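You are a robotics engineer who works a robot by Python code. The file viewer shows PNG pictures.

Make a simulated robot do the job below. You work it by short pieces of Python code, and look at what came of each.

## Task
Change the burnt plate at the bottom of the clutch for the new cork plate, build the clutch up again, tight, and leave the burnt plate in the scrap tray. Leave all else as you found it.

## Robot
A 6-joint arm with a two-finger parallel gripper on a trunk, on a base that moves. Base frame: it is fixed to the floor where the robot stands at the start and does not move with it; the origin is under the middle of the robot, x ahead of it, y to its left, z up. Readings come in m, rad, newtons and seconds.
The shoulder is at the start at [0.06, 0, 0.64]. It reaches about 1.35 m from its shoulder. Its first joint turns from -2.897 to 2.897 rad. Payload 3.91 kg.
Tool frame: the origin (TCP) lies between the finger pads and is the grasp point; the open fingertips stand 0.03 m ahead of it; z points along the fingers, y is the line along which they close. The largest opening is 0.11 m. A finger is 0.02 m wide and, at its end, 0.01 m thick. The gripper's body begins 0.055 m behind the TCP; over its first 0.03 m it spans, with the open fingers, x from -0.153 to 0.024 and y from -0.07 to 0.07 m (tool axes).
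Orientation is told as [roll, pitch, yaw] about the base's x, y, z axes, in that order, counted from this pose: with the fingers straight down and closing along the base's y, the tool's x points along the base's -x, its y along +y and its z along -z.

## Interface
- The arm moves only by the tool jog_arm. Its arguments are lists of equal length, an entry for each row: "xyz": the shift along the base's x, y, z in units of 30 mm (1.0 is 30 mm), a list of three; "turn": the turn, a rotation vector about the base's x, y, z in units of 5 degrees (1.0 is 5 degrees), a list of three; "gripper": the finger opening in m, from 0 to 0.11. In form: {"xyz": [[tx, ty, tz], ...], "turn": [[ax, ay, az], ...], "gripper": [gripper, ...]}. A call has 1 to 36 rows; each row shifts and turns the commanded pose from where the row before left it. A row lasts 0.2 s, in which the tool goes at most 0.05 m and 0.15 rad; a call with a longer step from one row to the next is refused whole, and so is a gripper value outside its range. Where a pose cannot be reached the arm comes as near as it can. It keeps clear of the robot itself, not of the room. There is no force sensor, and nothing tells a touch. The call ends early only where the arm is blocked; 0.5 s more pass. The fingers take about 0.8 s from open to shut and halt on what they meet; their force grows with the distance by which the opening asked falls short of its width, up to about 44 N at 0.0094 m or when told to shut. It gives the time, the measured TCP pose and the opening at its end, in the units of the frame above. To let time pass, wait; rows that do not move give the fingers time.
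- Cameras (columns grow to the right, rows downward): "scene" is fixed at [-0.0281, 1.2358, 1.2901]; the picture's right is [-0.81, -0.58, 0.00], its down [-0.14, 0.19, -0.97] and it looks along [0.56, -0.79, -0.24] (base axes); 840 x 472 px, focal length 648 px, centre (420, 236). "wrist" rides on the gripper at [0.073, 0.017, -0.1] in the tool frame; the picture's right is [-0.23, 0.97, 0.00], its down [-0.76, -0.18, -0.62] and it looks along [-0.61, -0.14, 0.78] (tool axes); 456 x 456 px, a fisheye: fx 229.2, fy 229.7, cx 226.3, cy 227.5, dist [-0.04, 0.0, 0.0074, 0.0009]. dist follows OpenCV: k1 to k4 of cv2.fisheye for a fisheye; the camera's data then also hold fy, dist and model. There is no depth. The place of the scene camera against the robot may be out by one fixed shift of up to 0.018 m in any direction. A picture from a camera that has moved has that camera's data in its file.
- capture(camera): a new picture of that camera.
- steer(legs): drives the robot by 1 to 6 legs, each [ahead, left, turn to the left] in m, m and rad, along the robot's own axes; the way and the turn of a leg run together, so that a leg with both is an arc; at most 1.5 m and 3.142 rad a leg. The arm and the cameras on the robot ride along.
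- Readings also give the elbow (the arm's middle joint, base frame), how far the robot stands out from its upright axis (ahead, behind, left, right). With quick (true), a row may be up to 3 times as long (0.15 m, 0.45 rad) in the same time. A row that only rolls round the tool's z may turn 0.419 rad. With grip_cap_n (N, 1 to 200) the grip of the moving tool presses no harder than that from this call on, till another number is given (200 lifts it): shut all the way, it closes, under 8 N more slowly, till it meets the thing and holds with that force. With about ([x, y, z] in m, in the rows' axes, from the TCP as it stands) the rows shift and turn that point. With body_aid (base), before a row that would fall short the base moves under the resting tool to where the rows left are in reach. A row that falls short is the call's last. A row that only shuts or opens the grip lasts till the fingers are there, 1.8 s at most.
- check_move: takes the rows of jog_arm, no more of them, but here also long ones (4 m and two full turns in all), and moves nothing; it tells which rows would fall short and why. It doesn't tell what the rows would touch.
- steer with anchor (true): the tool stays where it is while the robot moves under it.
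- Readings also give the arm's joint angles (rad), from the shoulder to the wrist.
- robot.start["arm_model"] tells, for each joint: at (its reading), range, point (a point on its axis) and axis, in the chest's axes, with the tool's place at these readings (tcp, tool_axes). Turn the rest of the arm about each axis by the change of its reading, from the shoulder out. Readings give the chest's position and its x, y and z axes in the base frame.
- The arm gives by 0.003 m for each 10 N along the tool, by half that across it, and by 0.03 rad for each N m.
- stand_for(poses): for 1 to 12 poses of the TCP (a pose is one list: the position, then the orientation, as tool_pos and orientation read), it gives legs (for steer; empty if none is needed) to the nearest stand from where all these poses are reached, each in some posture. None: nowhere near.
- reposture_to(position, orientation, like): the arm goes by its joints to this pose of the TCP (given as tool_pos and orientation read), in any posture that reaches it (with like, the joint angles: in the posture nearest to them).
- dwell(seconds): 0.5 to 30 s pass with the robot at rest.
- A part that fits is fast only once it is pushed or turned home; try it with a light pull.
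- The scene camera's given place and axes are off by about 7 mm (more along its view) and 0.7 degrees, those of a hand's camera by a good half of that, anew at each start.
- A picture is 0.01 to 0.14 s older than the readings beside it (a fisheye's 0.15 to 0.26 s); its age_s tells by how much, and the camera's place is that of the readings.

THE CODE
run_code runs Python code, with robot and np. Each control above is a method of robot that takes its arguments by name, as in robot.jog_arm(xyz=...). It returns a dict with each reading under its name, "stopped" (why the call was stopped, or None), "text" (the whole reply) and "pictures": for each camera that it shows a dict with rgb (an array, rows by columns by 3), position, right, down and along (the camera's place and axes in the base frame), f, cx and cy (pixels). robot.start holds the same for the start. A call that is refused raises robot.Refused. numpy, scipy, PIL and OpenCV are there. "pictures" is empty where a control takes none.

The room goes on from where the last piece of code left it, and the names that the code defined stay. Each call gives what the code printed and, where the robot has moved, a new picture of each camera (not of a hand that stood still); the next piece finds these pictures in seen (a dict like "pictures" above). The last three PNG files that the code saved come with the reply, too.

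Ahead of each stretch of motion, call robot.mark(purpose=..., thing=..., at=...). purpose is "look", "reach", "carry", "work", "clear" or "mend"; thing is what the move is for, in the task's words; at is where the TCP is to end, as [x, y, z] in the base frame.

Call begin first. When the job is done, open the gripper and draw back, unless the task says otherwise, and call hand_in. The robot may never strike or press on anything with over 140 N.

Request:
begin()

```text
The code runs in /workdir/runs/start0.
clock: 0.0
tool_pos: [0.4496, -0.3382, 1.1158]
orientation: [-0.001, -0.002, 0.001]
gripper_width: 0.1098
joint angles: [0.716, -0.126, 0.0, 1.62, 0.002, 1.646, -0.716]
elbow: [0.0382, 0.0173, 1.2342]
robot x, y, heading: [0.0001, 0.0024, 0.003]
stands out: [0.605, 0.305, 0.305, 0.408]
chest position: [0.062, -0.0011, 0.6395]
chest axes: [[1.0, 0.0, -0.002], [0.0, 1.0, 0.0009], [0.002, -0.0009, 1.0]]
at 0 s; pictures: scene, wrist
```

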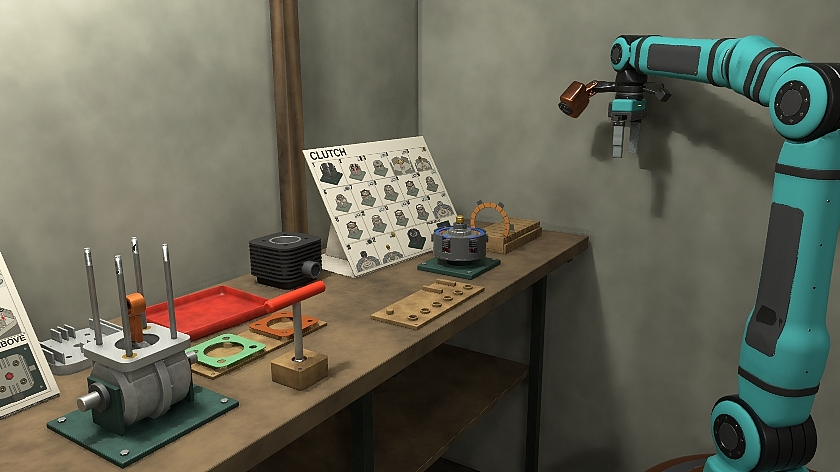

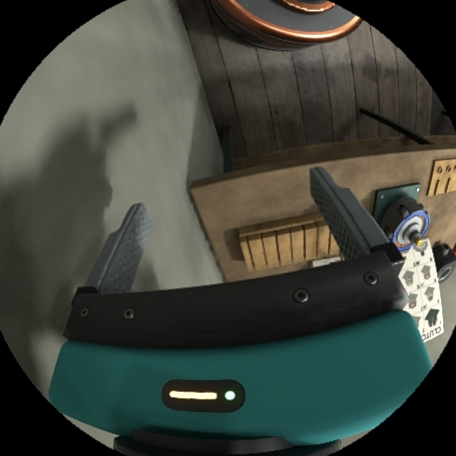

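```python
from PIL import Image
import cv2, json
print({k:(v if k not in('pictures',) else None) for k,v in robot.start.items()})
P=robot.start['pictures']
for c in P:
    print(c,{k:v for k,v in P[c].items() if k!='rgb'})
def crop(img,box,s,name):
    x0,y0,x1,y1=box
    im=cv2.resize(img[y0:y1,x0:x1],None,fx=s,fy=s,interpolation=cv2.INTER_CUBIC)
    Image.fromarray(im).save(name)
crop(P['scene']['rgb'],(295,125,475,285),6,'a.png')
crop(P['scene']['rgb'],(360,185,560,335),6,'b.png')
crop(P['wrist']['rgb'],(180,120,456,350),4,'c.png')
```

```text
{'stopped': None, 'text': 'clock: 0.0\ntool_pos: [0.4496, -0.3382, 1.1158]\norientation: [-0.001, -0.002, 0.001]\ngripper_width: 0.1098\njoint angles: [0.716, -0.126, 0.0, 1.62, 0.002, 1.646, -0.716]\nelbow: [0.0382, 0.0173, 1.2342]\nrobot x, y, heading: [0.0001, 0.0024, 0.003]\nstands out: [0.605, 0.305, 0.305, 0.408]\nchest position: [0.062, -0.0011, 0.6395]\nchest axes: [[1.0, 0.0, -0.002], [0.0, 1.0, 0.0009], [0.002, -0.0009, 1.0]]', 'clock': 0.0, 'tool_pos': [0.4496, -0.3382, 1.1158], 'orientation': [-0.001, -0.002, 0.001], 'gripper_width': 0.1098, 'joint angles': [0.716, -0.126, 0.0, 1.62, 0.002, 1.646, -0.716], 'elbow': [0.0382, 0.0173, 1.2342], 'robot x, y, heading': [0.0001, 0.0024, 0.003], 'stands out': [0.605, 0.305, 0.305, 0.408], 'chest position': [0.062, -0.0011, 0.6395], 'chest axes': [[1.0, 0.0, -0.002], [0.0, 1.0, 0.0009], [0.002, -0.0009, 1.0]], 'pictures': None, 'arm_model': {'at': [0.71541, -0.12601, 0.0, 1.61914, 0.00175, 1.64602, -0.71506], 'range': [[-2.86234, 2.86234], [-1.46608, 2.05949], [0.0, 0.0], [0.03491, 2.56563], [-2.86234, 2.86234], [-2.00713, 2.00713], [-3.00197, 3.00197]], 'point': [[-0.001, 0.0005, -0.1494], [-0.0013, 0.0006, 0.0006], [-0.0185, 0.0154, 0.177], [-0.0242, 0.02, 0.5945], [0.1048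, -0.0921, 0.6546], [0.3847, -0.3354, 0.6842], [0.3851, -0.3355, 0.6142]], 'axis': [[0.002, -0.0009, -1.0], [0.6559, 0.7548, 0.0006], [0.0, 0.0, 0.0], [0.6559, 0.7548, 0.0006], [0.7524, -0.6538, 0.0798], [0.6558, 0.7549, 0.0024], [0.005, -0.0012, -1.0]], 'slides': [False, False, False, False, False, False, False], 'tcp': [0.3858, -0.3357, 0.4792], 'tool_axes': [[-1.0, 0.0002, -0.005], [0.0002, 1.0, -0.0012], [0.005, -0.0012, -1.0]]}}
scene {'position': array([-0.0281,  1.2358,  1.2901]), 'right': array([-0.8149, -0.5796,  0.    ]), 'down': array([-0.138 ,  0.194 , -0.9713]), 'along': array([ 0.563 , -0.7915, -0.238 ]), 'f': 648.4, 'cx': 420.0, 'cy': 236.0, 'age_s': 0.097}
wrist {'position': array([ 0.3766, -0.3199,  1.216 ]), 'right': array([ 2.276e-01,  9.738e-01, -7.000e-04]), 'down': array([ 0.7602, -0.1773,  0.6251]), 'along': array([ 0.6086, -0.1427, -0.7806]), 'f': 229.2, 'cx': 226.3, 'cy': 227.5, 'fy': 229.7, 'dist': array([-0.04  ,  0.    ,  0.0074,  0.0009]), 'model': 'fisheye', 'age_s': 0.196}
at 0 s; pictures: a.png, b.png, c.png
```

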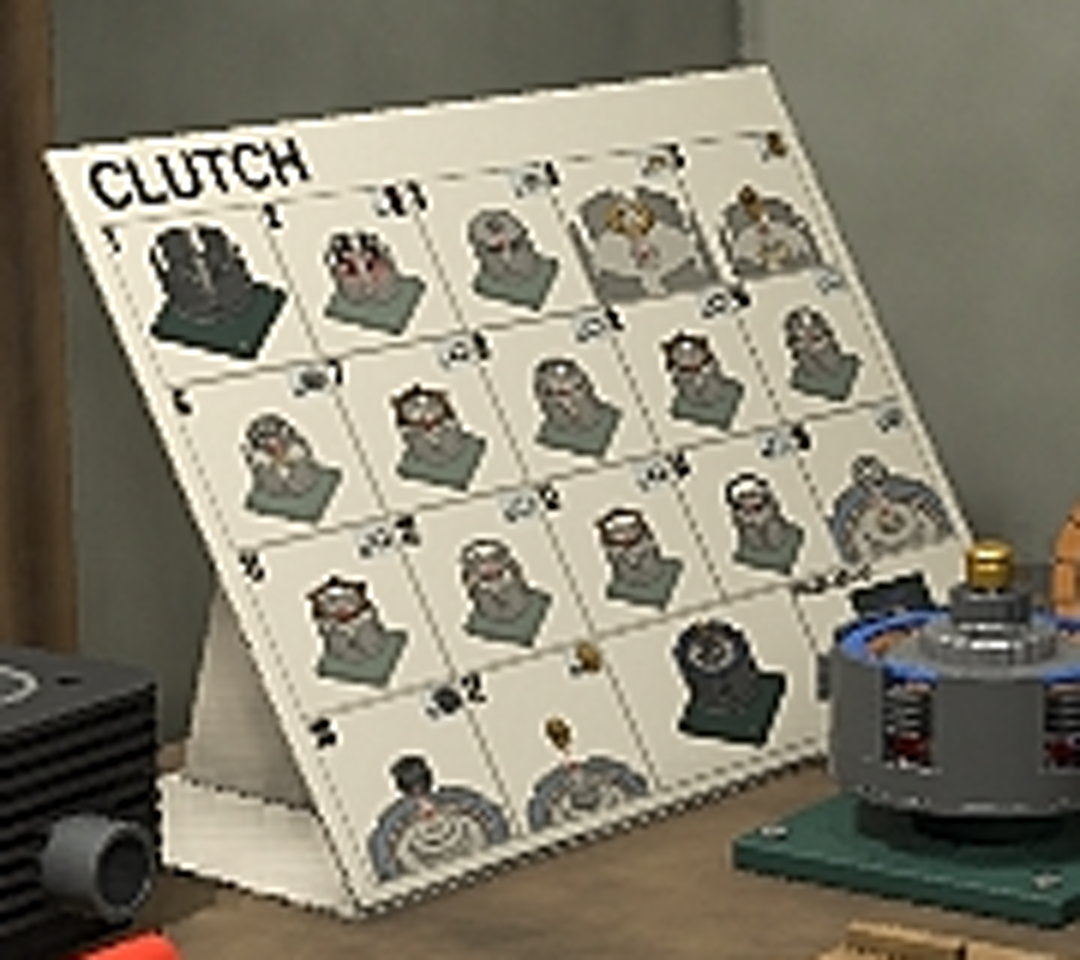

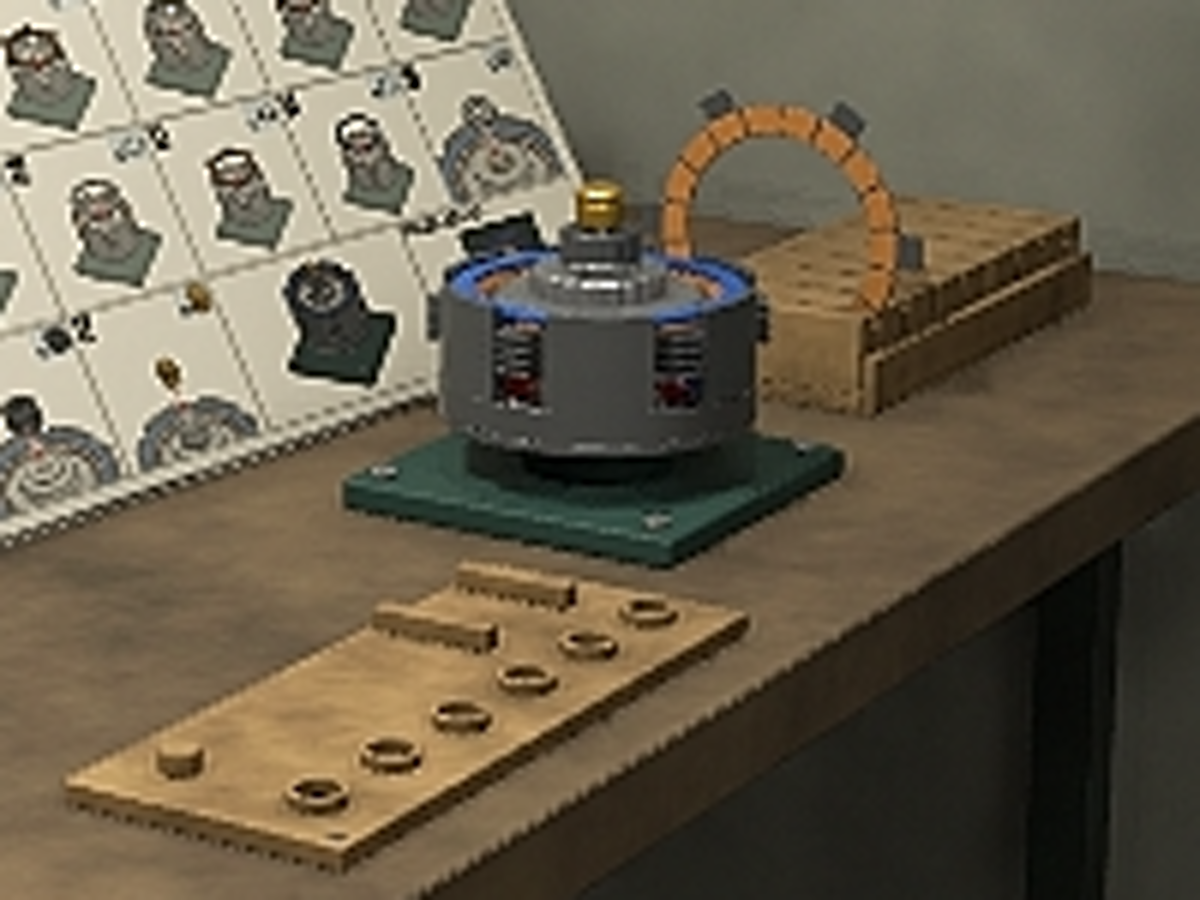

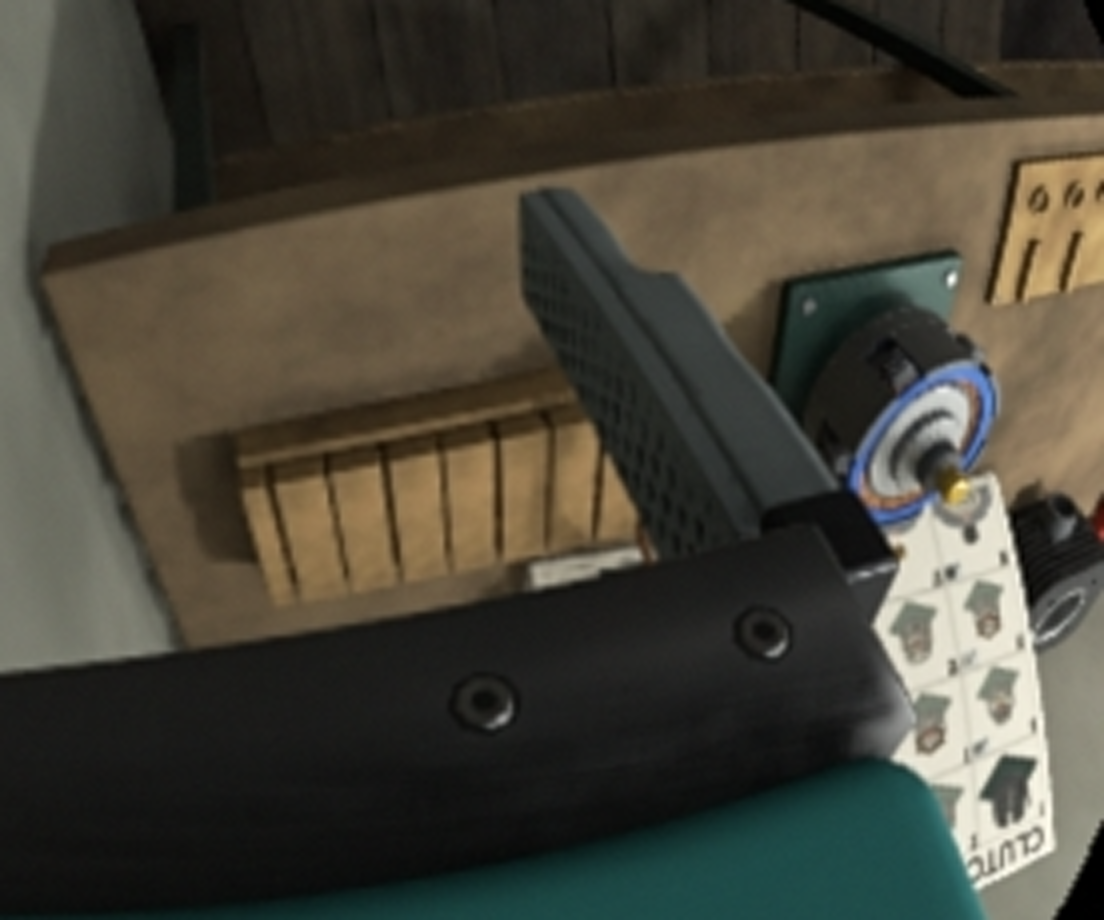

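```python
from scipy.spatial.transform import Rotation as Rot
def ray(c,u,v):
    if c.get('model')=='fisheye':
        x=(u-c['cx'])/c['f']; y=(v-c['cy'])/c['fy']
        td=np.hypot(x,y); th=td; k=c['dist']
        for _ in range(20):
            f=th*(1+k[0]*th**2+k[1]*th**4+k[2]*th**6+k[3]*th**8)-td
            df=1+3*k[0]*th**2+5*k[1]*th**4+7*k[2]*th**6+9*k[3]*th**8
            th-=f/df
        s=np.sin(th)/td if td>1e-9 else 1
        d=np.array([x*s,y*s,np.cos(th)])
    else:
        d=np.array([(u-c['cx'])/c['f'],(v-c['cy'])/c['f'],1.0]); d/=np.linalg.norm(d)
    w=d[0]*c['right']+d[1]*c['down']+d[2]*c['along']
    return np.array(c['position'],float),w/np.linalg.norm(w)
def proj(c,p):
    p=np.atleast_2d(np.array(p,float))-c['position']
    x=p@c['right'];y=p@c['down'];z=p@c['along']
    if c.get('model')=='fisheye':
        r=np.hypot(x,y)+1e-12; th=np.arctan2(r,z);k=c['dist']
        td=th*(1+k[0]*th**2+k[1]*th**4+k[2]*th**6+k[3]*th**8)
        return np.stack([c['cx']+c['f']*td*x/r,c['cy']+c['fy']*td*y/r],-1)
    return np.stack([c['cx']+c['f']*x/z,c['cy']+c['f']*y/z],-1)
def tri(*obs):
    A=np.zeros((3,3));b=np.zeros(3);R=[]
    for c,u,v in obs:
        o,d=ray(c,u,v);M=np.eye(3)-np.outer(d,d);A+=M;b+=M@o;R.append((o,M))
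    p=np.linalg.solve(A,b)
    return p.round(4),[round(float(np.linalg.norm(M@(p-o))),4) for o,M in R]
def onz(c,u,v,z):
    o,d=ray(c,u,v);return (o+d*(z-o[2])/d[2]).round(4)
S0=P['scene'];W0=P['wrist']
def cb(u,v): return (360+(u+.5)/6-.5,185+(v+.5)/6-.5)
def cc(u,v): return (180+(u+.5)/4-.5,120+(v+.5)/4-.5)
print('gold top',tri((S0,*cb(600,188)),(W0,*cc(957,490))))
print('bolt near-left(+y)',tri((S0,*cb(657,520)),(W0,*cc(951,279))))
print('bolt near-right',tri((S0,*cb(803,447)),(W0,*cc(809,306))))
print('table corner',tri((S0,589,236),(W0,*cc(42,277))))
print('rack corner',tri((S0,*cb(1080,215)),(W0,*cc(241,470))))
print('ring1',tri((S0,*cb(648,610)),(W0,*cc(1039,198))))
print('poster top left',tri((S0,303,150),(W0,*cc(1053,850))))
```

```text
gold top (array([0.7146, 0.0255, 0.9753]), [0.0156, 0.0156])
bolt near-left(+y) (array([0.653 , 0.0788, 0.8727]), [0.0147, 0.0147])
bolt near-right (array([ 0.6563, -0.0369,  0.8722]), [0.0159, 0.0159])
table corner (array([ 0.571 , -0.4239,  0.8652]), [0.0185, 0.0185])
rack corner (array([ 0.6845, -0.3559,  0.8975]), [0.0245, 0.0245])
ring1 (array([0.6076, 0.158 , 0.8687]), [0.0151, 0.0151])
poster top left (array([1.0119, 0.2164, 1.1227]), [0.0114, 0.0114])
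at 0 s; pictures: none, as the robot has not moved
```

```python
import pickle,os
R0=np.diag([-1.,1.,-1.])
def Rrpy(r,p,y): return Rot.from_euler('xyz',[r,p,y]).as_matrix()@R0
def Rdeg(r=0,p=0,y=0): return Rrpy(*np.radians([r,p,y]))
def rpy(R): return Rot.from_matrix(R@R0).as_euler('xyz')
class St: pass
st=St(); st.p=np.array(robot.start['tool_pos']); st.R=Rrpy(*robot.start['orientation']); st.g=0.11; st.last=robot.start
PICS=[]
def store(r,tag):
    for cam,c in r['pictures'].items():
        c=dict(c); c['tag']=tag; c['cam']=cam; c['tp']=np.array(r.get('tool_pos',st.last['tool_pos'])); c['tR']=Rrpy(*r.get('orientation',st.last['orientation'])); c['gw']=r.get('gripper_width')
        PICS.append(c)
store(robot.start,'start')
def rows_for(way,step=0.035,astep=0.11,p=None,R=None,g=None):
    # way: list of (p,R,g[,step]) ; None keeps
    p=st.p.copy() if p is None else p; R=st.R.copy() if R is None else R; g=st.g if g is None else g
    X=[];T=[];G=[]
    for w in way:
        p1=p if w[0] is None else np.array(w[0],float); R1=R if w[1] is None else w[1]; g1=g if w[2] is None else w[2]
        s=w[3] if len(w)>3 else step
        rv=Rot.from_matrix(R1@R.T).as_rotvec()
        n=max(1,int(np.ceil(np.linalg.norm(p1-p)/s-1e-6)),int(np.ceil(np.linalg.norm(rv)/astep-1e-6)))
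        for i in range(n):
            X.append(((p1-p)/n/0.03).tolist());T.append((np.degrees(rv)/n/5).tolist());G.append(float(g+(g1-g)*(i+1)/n))
        p,R,g=p1,R1,g1
    return X,T,G,p,R,g
def rep(r):
    pm=np.array(r['tool_pos']);Rm=Rrpy(*r['orientation'])
    print('t',r['clock'],'pos',pm,'rpy',np.degrees(r['orientation']).round(1),'g',r['gripper_width'],'| err mm',((pm-st.p)*1000).round(1),'deg',np.degrees(Rot.from_matrix(Rm@st.R.T).as_rotvec()).round(2),'stopped',r['stopped'])
def go(*way,step=0.035,astep=0.11,quiet=False,**kw):
    X,T,G,p,R,g=rows_for(way,step,astep)
    for i in range(0,len(X),36):
        r=robot.jog_arm(xyz=X[i:i+36],turn=T[i:i+36],gripper=G[i:i+36],**kw)
        if r['stopped']: break
    st.p,st.R,st.g=p,R,g; st.last=r
    if not quiet or r['stopped']: rep(r)
    if r['stopped']:
        print(r['text']); st.p=np.array(r['tool_pos']); st.R=Rrpy(*r['orientation'])
    return r
def chk(*way):
    X,T,G,p,R,g=rows_for(way,0.5,1.0)
    print(robot.check_move(xyz=X,turn=T,gripper=G)['text'])
def snap(tag,cam='wrist'):
    r=robot.capture(camera=cam); store(r,tag); return PICS[-1]
chk(([0.76,0.0,1.14],Rdeg(0,-30,0),None))
robot.mark(purpose='look',thing='clutch poster',at=[0.76,0.0,1.14])
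r=go(([0.76,0.0,1.14],Rdeg(0,-30,0),None))
print(r['pictures'].keys(), r['joint angles'])
W1=snap('poster1')
crop(W1['rgb'],(0,0,456,456),2.5,'a.png')
```

```text
every row is in reach
t 4.1 pos [0.7594 0.0015 1.1401] rpy [  0.2 -29.7  -0.2] g 0.1098 | err mm [-0.6  1.5  0.1] deg [ 0.15  0.32 -0.14] stopped None
dict_keys([]) [-0.002, 0.01, 0.0, 1.482, 0.002, 1.127, 0.003]
at 4 s; pictures: scene, wrist, a.png
```

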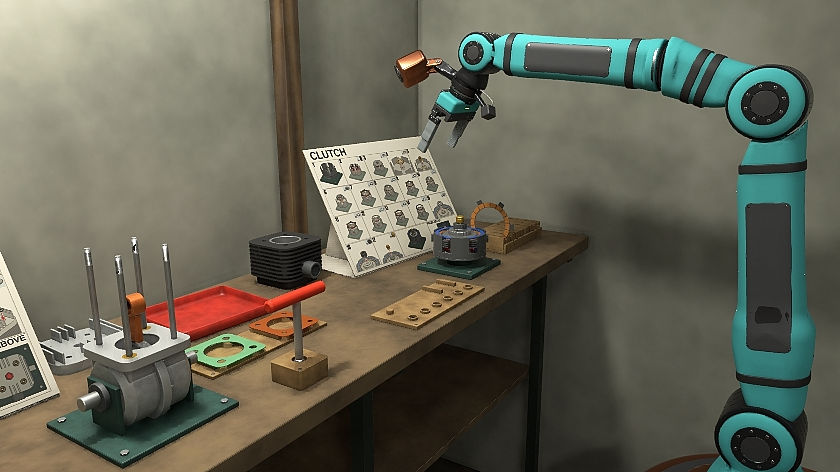

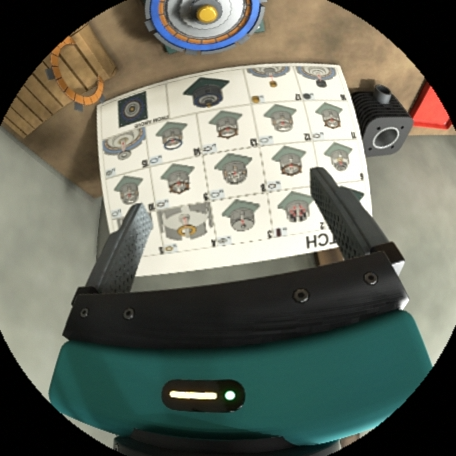

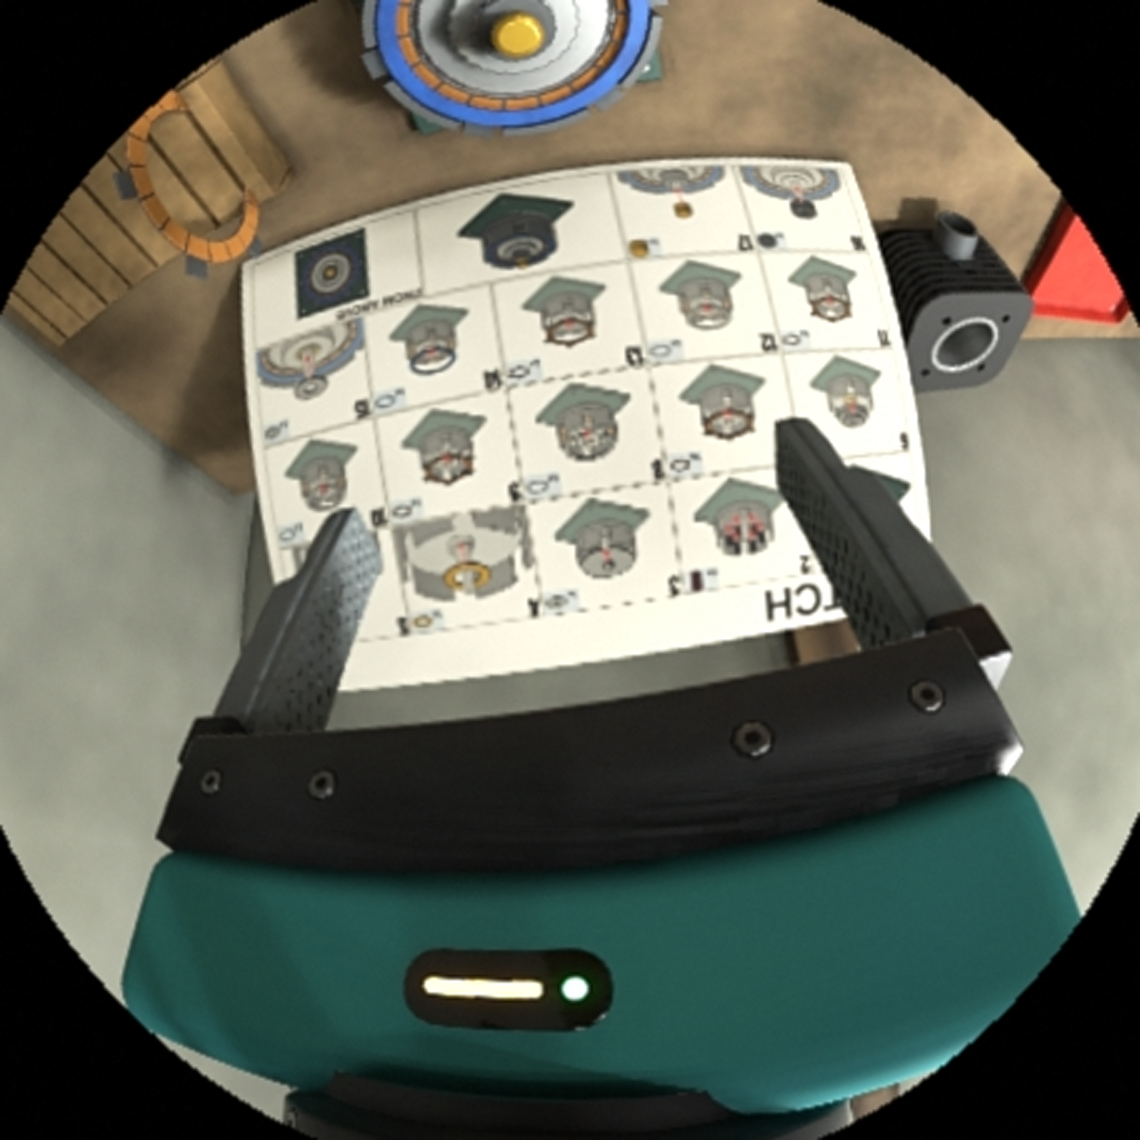

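```python
def plane_view(c,o,ex,ey,w,h,res,img=None):
    nx=int(w/res);ny=int(h/res)
    X,Y=np.meshgrid((np.arange(nx)+.5)*res,(np.arange(ny)+.5)*res)
    pts=np.array(o)+X[...,None]*np.array(ex)+Y[...,None]*np.array(ey)
    uv=proj(c,pts.reshape(-1,3)).reshape(ny,nx,2).astype(np.float32)
    return cv2.remap(c['rgb'] if img is None else img,uv[...,0],uv[...,1],cv2.INTER_CUBIC)
def pin(c,fwd,up,fov,n=1000,img=None):
    fwd=np.array(fwd,float);fwd/=np.linalg.norm(fwd);r=np.cross(fwd,up);r/=np.linalg.norm(r);d=np.cross(fwd,r)
    t=np.tan(np.radians(fov/2))
    return plane_view(c,c['position']+fwd-r*t-d*t,r,d,2*t,2*t,2*t/n,img)
def c25(u,v): return ((u+.5)/2.5-.5,(v+.5)/2.5-.5)
print('gold top',tri((W1,*c25(518,36)),(W0,*cc(957,490))))
print('gold top',tri((W1,*c25(518,36)),(S0,*cb(600,188))))
print('poster BL',tri((W1,*c25(848,162)),(S0,354.5,277.5)))
print('poster TR',tri((W1,*c25(285,700)),(S0,422.5,136)))
ims=[robot.capture(camera='wrist')['pictures']['wrist']['rgb'].astype(float) for _ in range(4)]
W1['rgb']=np.mean(ims+[W1['rgb']],0).round().astype(np.uint8)
im=pin(W1,[0.80,-0.03,-0.58],[0,0,1],72,1400)
Image.fromarray(im).save('a.png')
print(W1['position'])
```

```text
gold top (array([0.6978, 0.0174, 0.9672]), [0.0018, 0.0018])
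gold top (array([0.7057, 0.0261, 0.9871]), [0.0154, 0.0154])
poster BL (array([0.8494, 0.2248, 0.8619]), [0.0152, 0.0152])
poster TR (array([ 1.0541, -0.3064,  1.1114]), [0.0146, 0.0146])
[0.6458 0.0199 1.1915]
at 4 s; pictures: a.png
```

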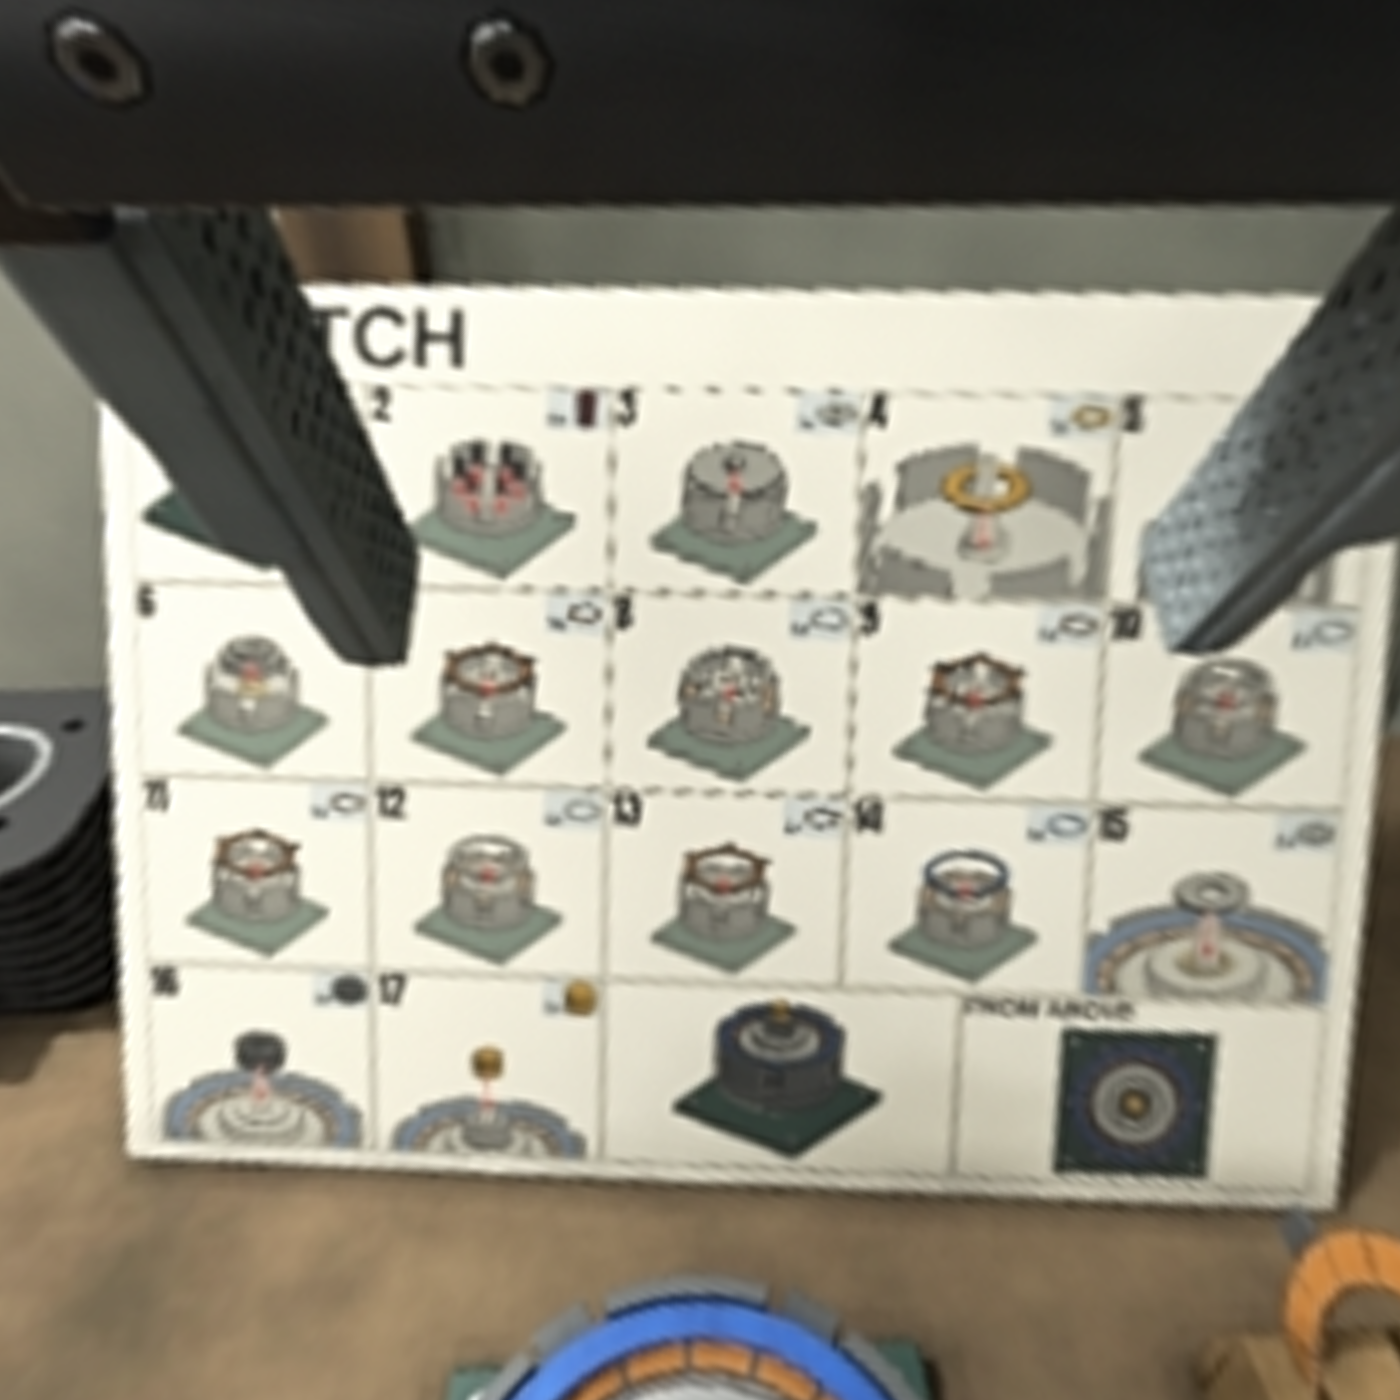

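```python
def snapn(tag,n=3,cam='wrist'):
    c=snap(tag,cam)
    ims=[robot.capture(camera=cam)['pictures'][cam]['rgb'].astype(float) for _ in range(n-1)]
    c['rgb']=np.mean(ims+[c['rgb']],0).round().astype(np.uint8)
    return c
def topview(c,cx,cy,z,w,n=1000,img=None):
    # picture: up=+x, right=-y
    return plane_view(c,[cx+w/2,cy+w/2,z],[0,-1,0],[-1,0,0],w,w,w/n,img)
def save(im,name): Image.fromarray(im).save(name)
robot.mark(purpose='reach',thing='gold cap of the clutch',at=[0.70,0.017,0.97])
r=go(([0.755,0.0,1.045],Rdeg(0,0,0),None))
W2=snapn('above1')
save(topview(W2,0.70,0.017,0.93,0.18),'a.png')
save(topview(W2,0.70,0.02,0.86,0.8,1300),'b.png')
print(W2['position'])
```

```text
t 5.7 pos [0.7542 0.0024 1.047 ] rpy [ 0.2  0.2 -0.1] g 0.1098 | err mm [-0.8  2.4  2. ] deg [ 0.23  0.17 -0.11] stopped None
[0.6818 0.0191 1.1474]
at 6 s; pictures: scene, wrist, a.png, b.png
```

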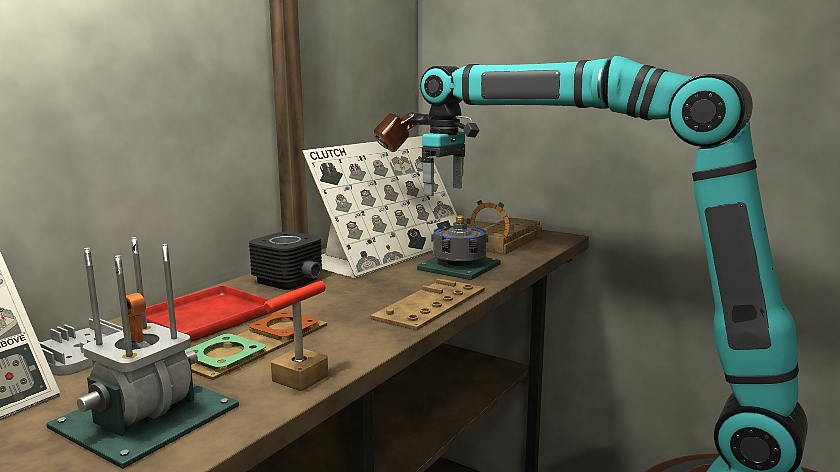

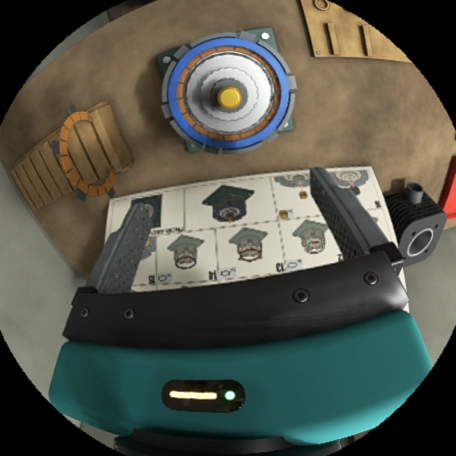

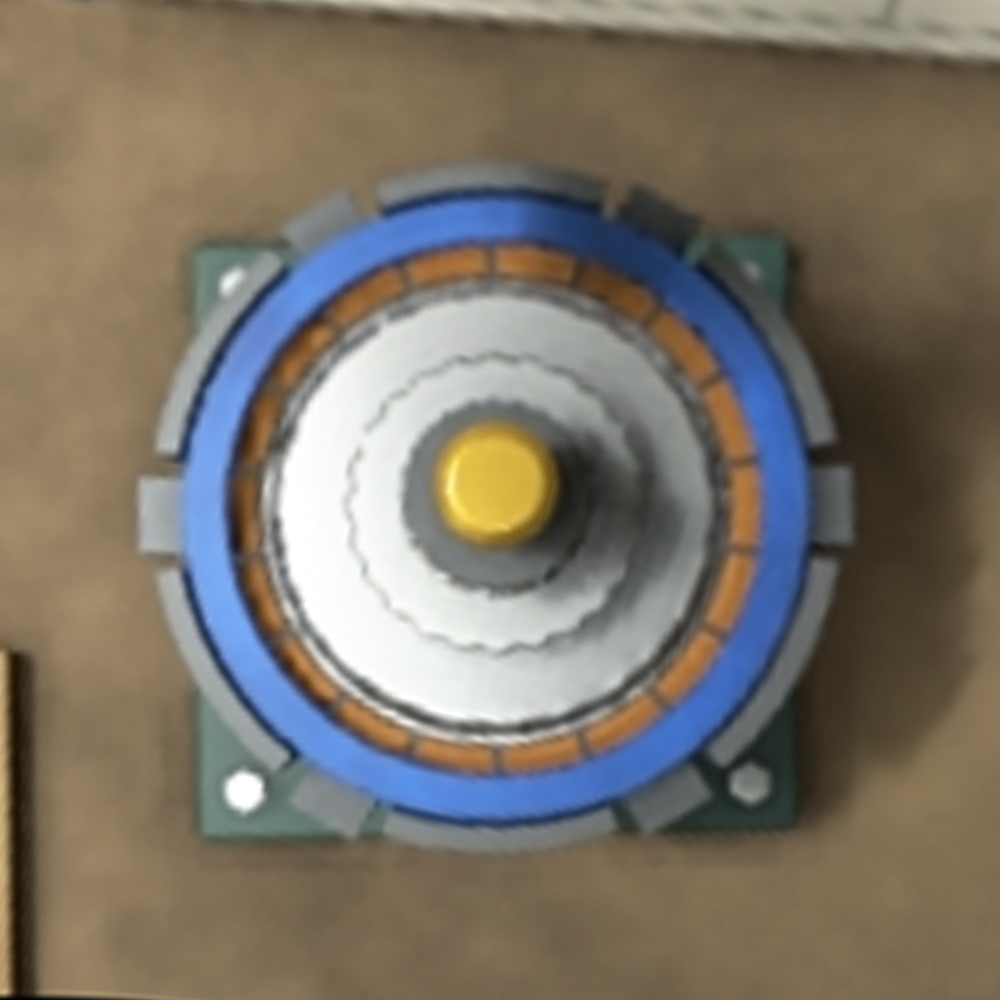

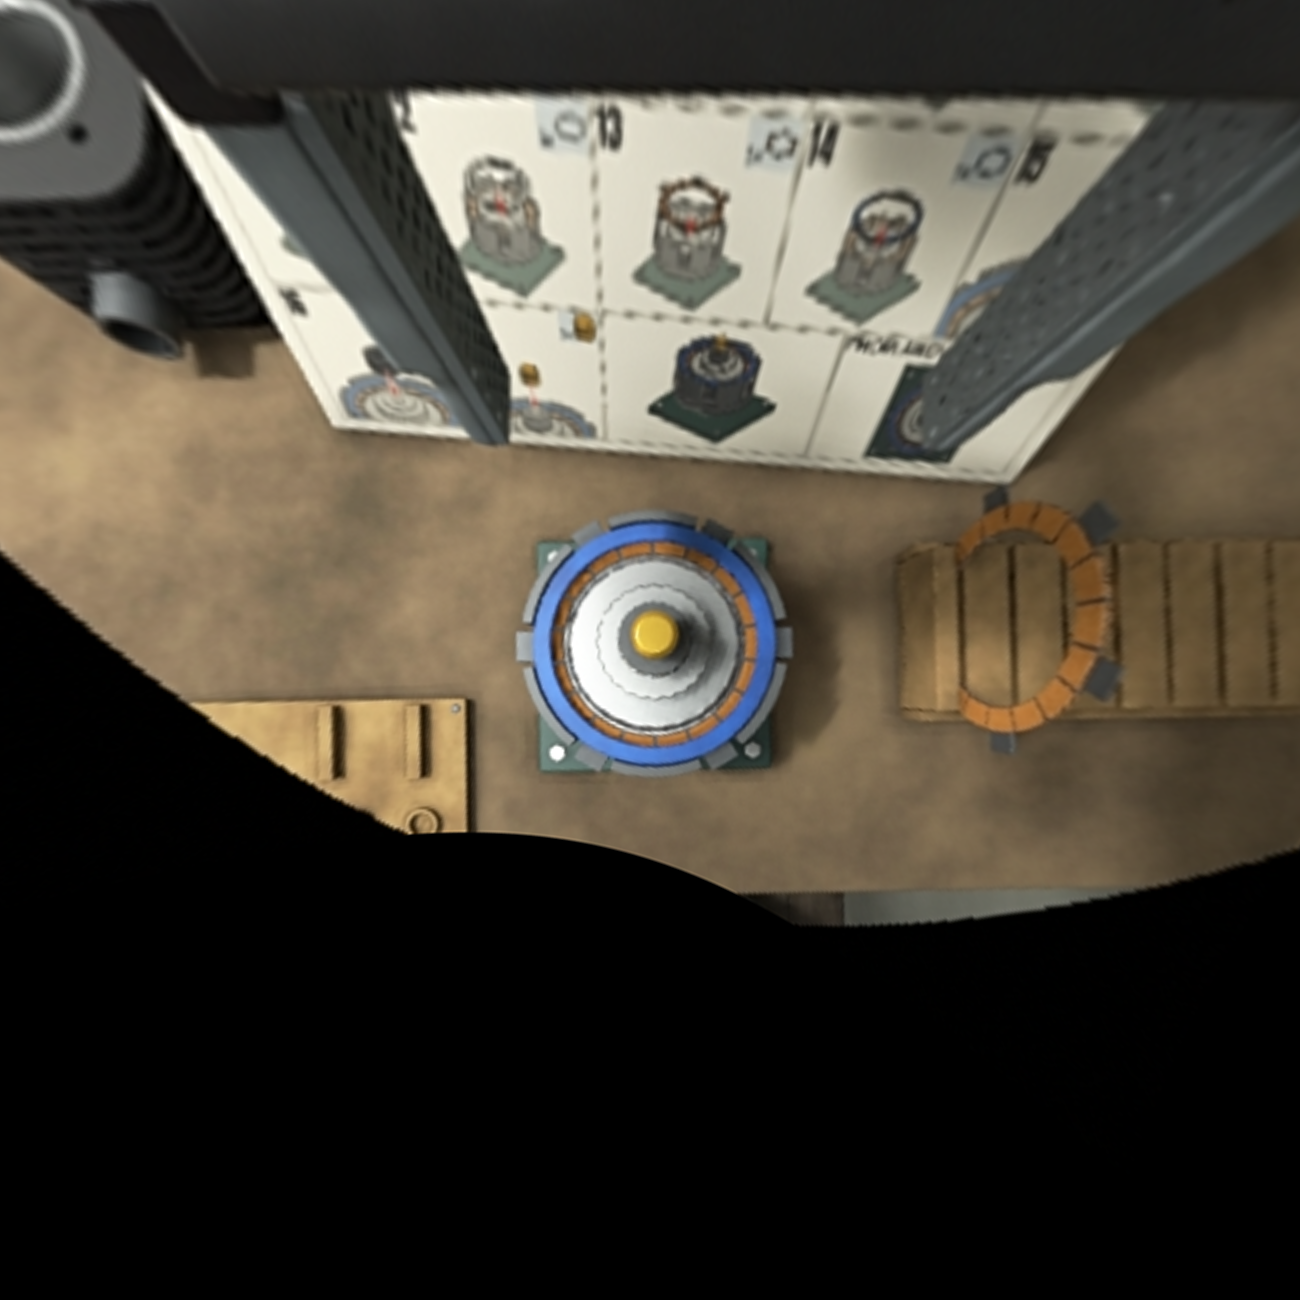

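```python
r=go(([0.70,0.016,1.0],None,None))
W3=snapn('above2')
save(topview(W3,0.70,0.017,0.935,0.16),'a.png')
save(pin(W3,[0.07,-0.017,-0.17],[1,0,0],55,1100),'b.png')
save(pin(W3,[0.25,-0.01,-0.2],[0,0,1],75,1400),'c.png')
print(W3['position'])
```

```text
t 7.1 pos [0.7    0.0164 1.    ] rpy [ 0.2  0.3 -0.1] g 0.1098 | err mm [0.  0.4 0. ] deg [ 0.23  0.29 -0.12] stopped None
[0.6262 0.0346 1.1006]
at 7 s; pictures: scene, wrist, a.png, b.png, c.png
```

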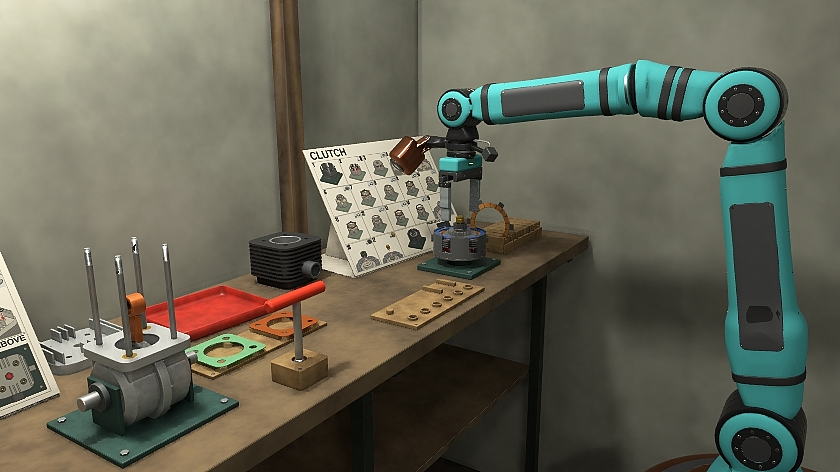

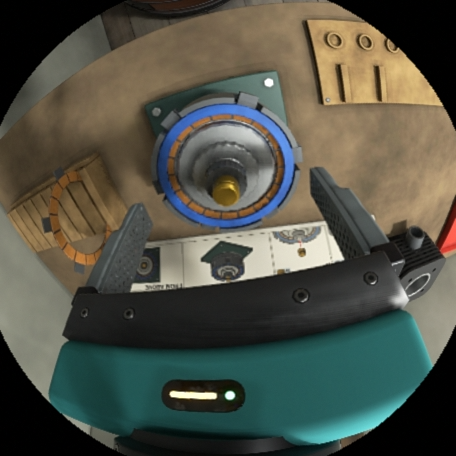

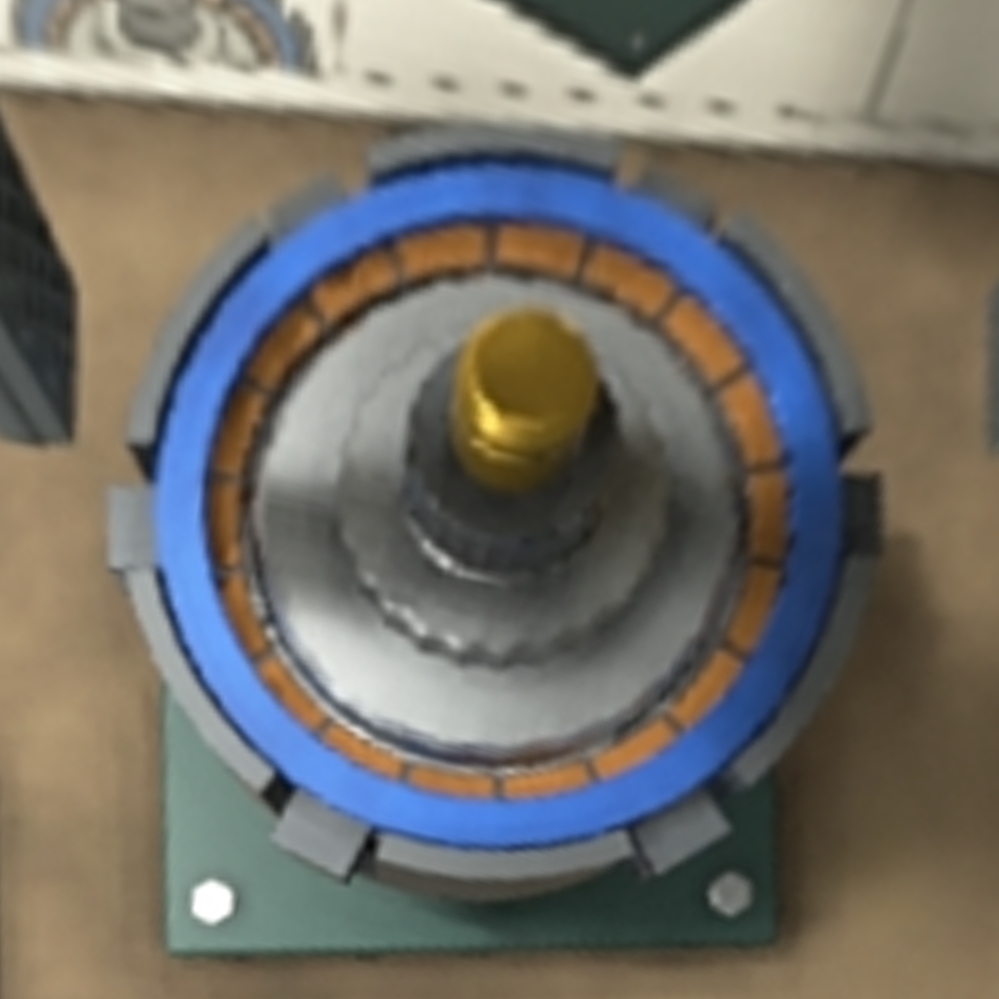

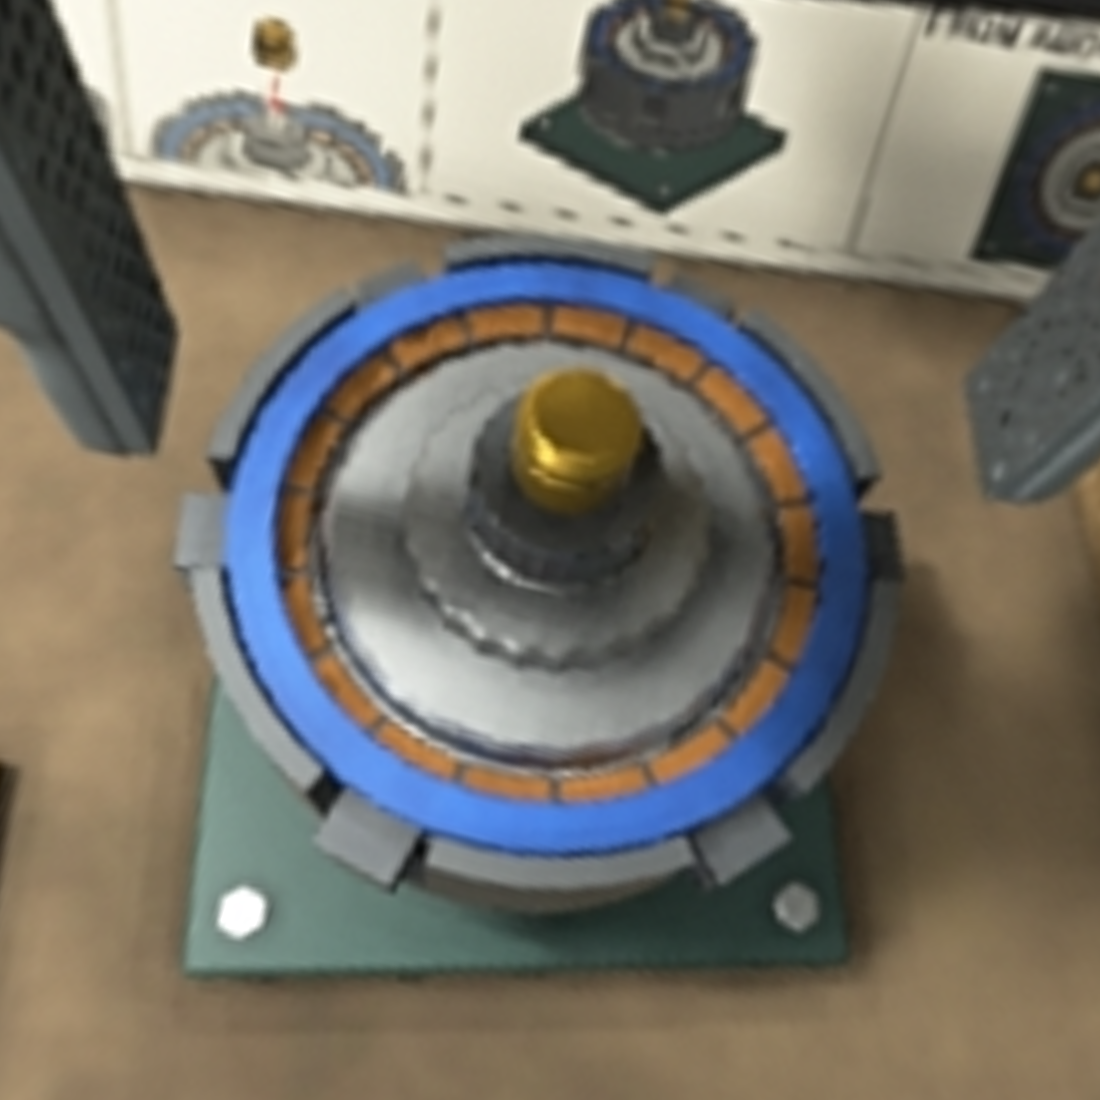

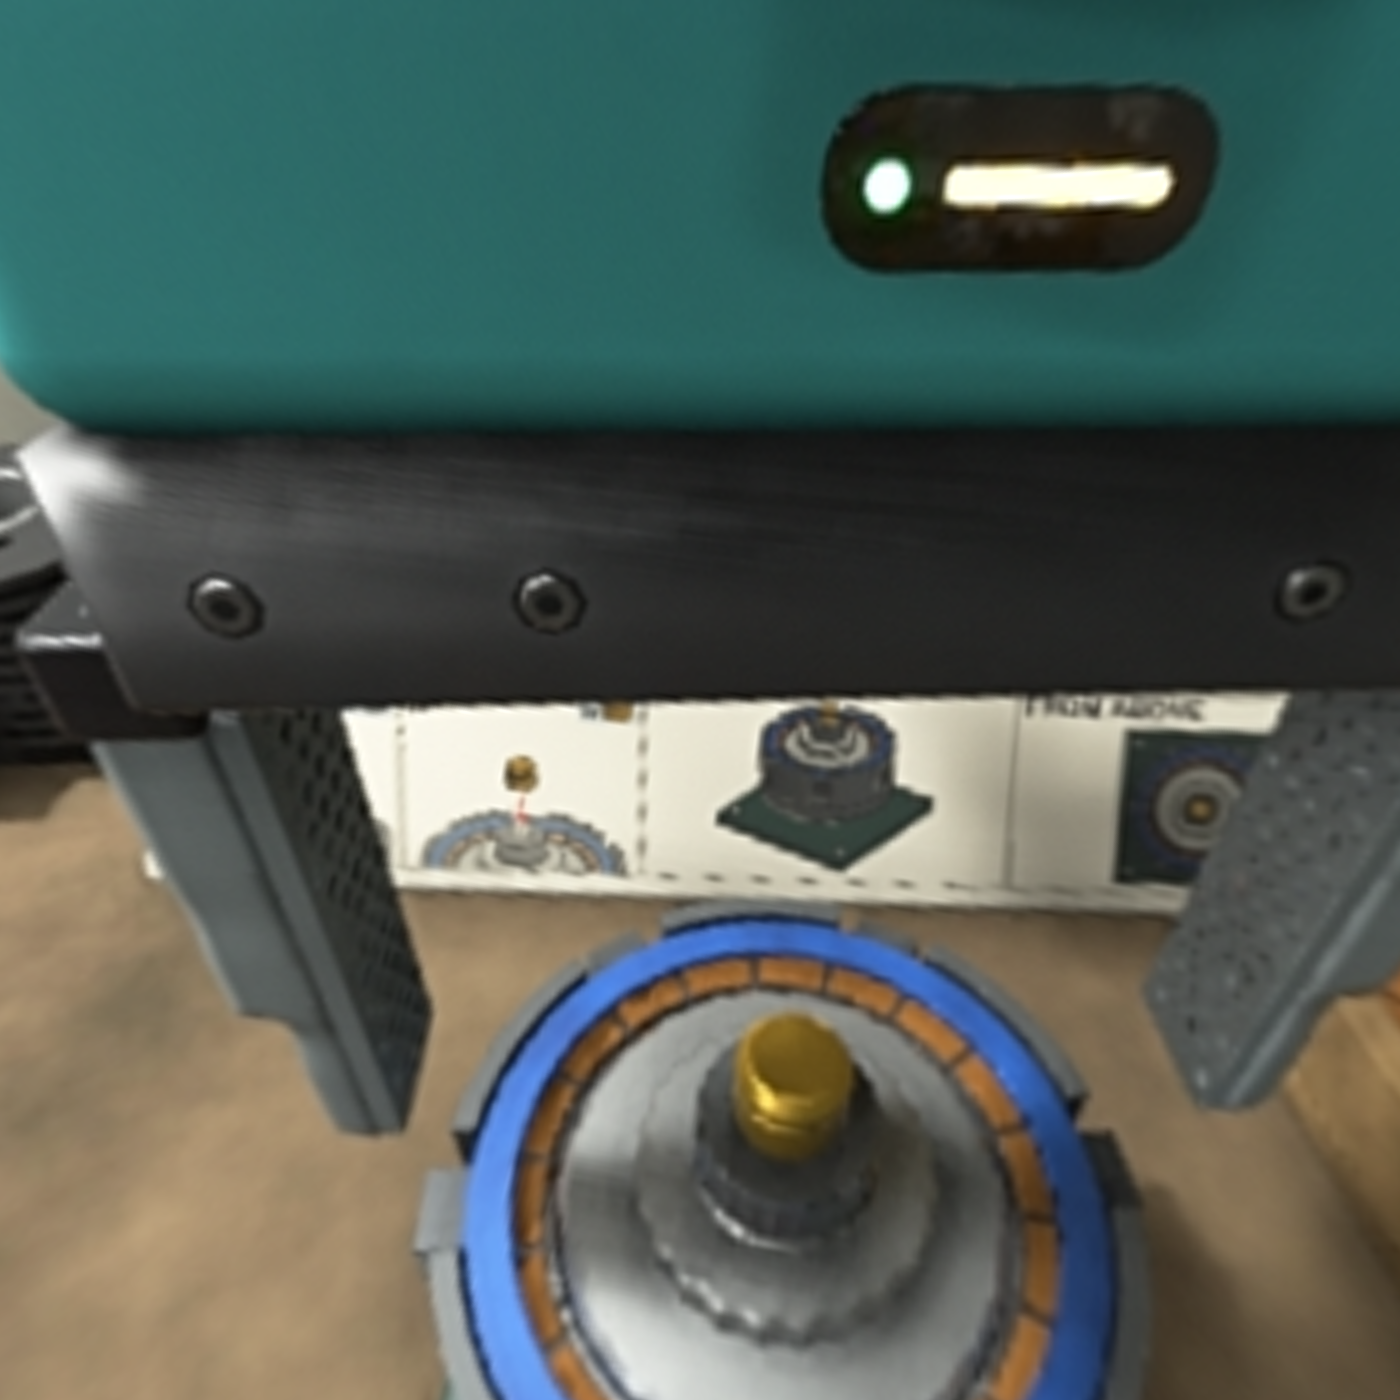

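```python
def grid(im,o,res,stepm=0.01,col=(0,255,255)):
    return im
def zoom(c,u,v,r=40,s=12,name=None,marks=None):
    u0,v0=int(u-r),int(v-r)
    M=np.array([[s,0,-(u0)*s],[0,s,-(v0)*s]],float)
    im=cv2.warpAffine(c['rgb'],M,(2*r*s,2*r*s),flags=cv2.INTER_CUBIC)
    for k in range((u0//10+1)*10,u0+2*r,10):
        cv2.line(im,((k-u0)*s,0),((k-u0)*s,12),(0,255,0),1);cv2.putText(im,str(k),((k-u0)*s+2,24),0,0.45,(0,255,0),1)
    for k in range((v0//10+1)*10,v0+2*r,10):
        cv2.line(im,(0,(k-v0)*s),(12,(k-v0)*s),(0,255,0),1);cv2.putText(im,str(k),(14,(k-v0)*s+4),0,0.45,(0,255,0),1)
    if marks is not None:
        for m in marks: cv2.circle(im,(int(round((m[0]-u0)*s)),int(round((m[1]-v0)*s))),1,(255,0,0),-1)
    if name: save(im,name)
    return im
def tv2w(c,u,v,cx,cy,z,w,n=1000):
    p=np.array([cx+w/2-(v+.5)*w/n,cy+w/2-(u+.5)*w/n,z]);return (c,*proj(c,p)[0])
a2=lambda u,v: tv2w(W2,u,v,0.70,0.017,0.93,0.18)
a3=lambda u,v: tv2w(W3,u,v,0.70,0.017,0.935,0.16)
print('cap top',tri(a2(496,484),a3(532,363),(W1,*c25(518,36))))
print('bolt L',tri(a2(244,790),a3(213,901)));print('bolt R',tri(a2(749,783),a3(729,894)))
print('blue ctr',tri(a2(496,508),a3(498,507)))
print('cork far',tri(a2(494,262),a3(494,247)));print('cork near',tri(a2(500,760),a3(499,790)))
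print('tab L',tri(a2(138,552),a3(107,571)));print('tab R',tri(a2(853,544),a3(881,555)))
print('tab nl',tri(a2(358,838),a3(349,876)));print('tab nr',tri(a2(648,836),a3(655,873)))
print('green cornerL',tri(a2(199,838),a3(167,952)));print('green cornerR',tri(a2(797,828),a3(778,943)))
for g in [(-.01,.055),(.01,.055),(-.01,-.055),(.01,-.055)]:
    print(g,proj(W3,W3['tp']+W3['tR']@np.array([g[0],g[1],0.03])))
mk=[proj(W3,W3['tp']+W3['tR']@np.array([x,y,z]))[0] for x in(-.01,.01) for y in(-.055,.055) for z in np.arange(-0.03,0.0301,0.002)]
save(np.hstack([zoom(W3,125,230,40,9,marks=mk),zoom(W3,335,195,40,9,marks=mk)]),'a.png')
S1=snapn('s1',6,'scene')
zoom(S1,462,235,45,13,'b.png')
```

```text
cap top (array([0.6964, 0.0181, 0.9778]), [0.0018, 0.0007, 0.0024])
bolt L (array([0.6392, 0.0733, 0.8763]), [0.0005, 0.0005])
bolt R (array([ 0.6407, -0.0397,  0.8746]), [0.0002, 0.0002])
blue ctr (array([0.6979, 0.0176, 0.9371]), [0.0001, 0.0001])
cork far (array([0.7419, 0.0178, 0.9329]), [0.0002, 0.0002])
cork near (array([0.6537, 0.017 , 0.9341]), [0.0, 0.0])
tab L (array([0.6905, 0.0816, 0.9299]), [0.0004, 0.0004])
tab R (array([ 0.692 , -0.0456,  0.9324]), [0.0003, 0.0003])
tab nl (array([0.6399, 0.0415, 0.9347]), [0.0005, 0.0005])
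tab nr (array([ 0.6402, -0.0089,  0.933 ]), [0.0005, 0.0005])
green cornerL (array([0.6282, 0.0837, 0.8748]), [0.0006, 0.0006])
green cornerR (array([ 0.6301, -0.0512,  0.8722]), [0.0001, 0.0001])
(-0.01, 0.055) [[306.52783989 192.98526527]]
(0.01, 0.055) [[304.98586496 166.62730563]]
(-0.01, -0.055) [[155.54099534 222.4407838 ]]
(0.01, -0.055) [[144.66100304 200.25037056]]
at 7 s; pictures: a.png, b.png
```

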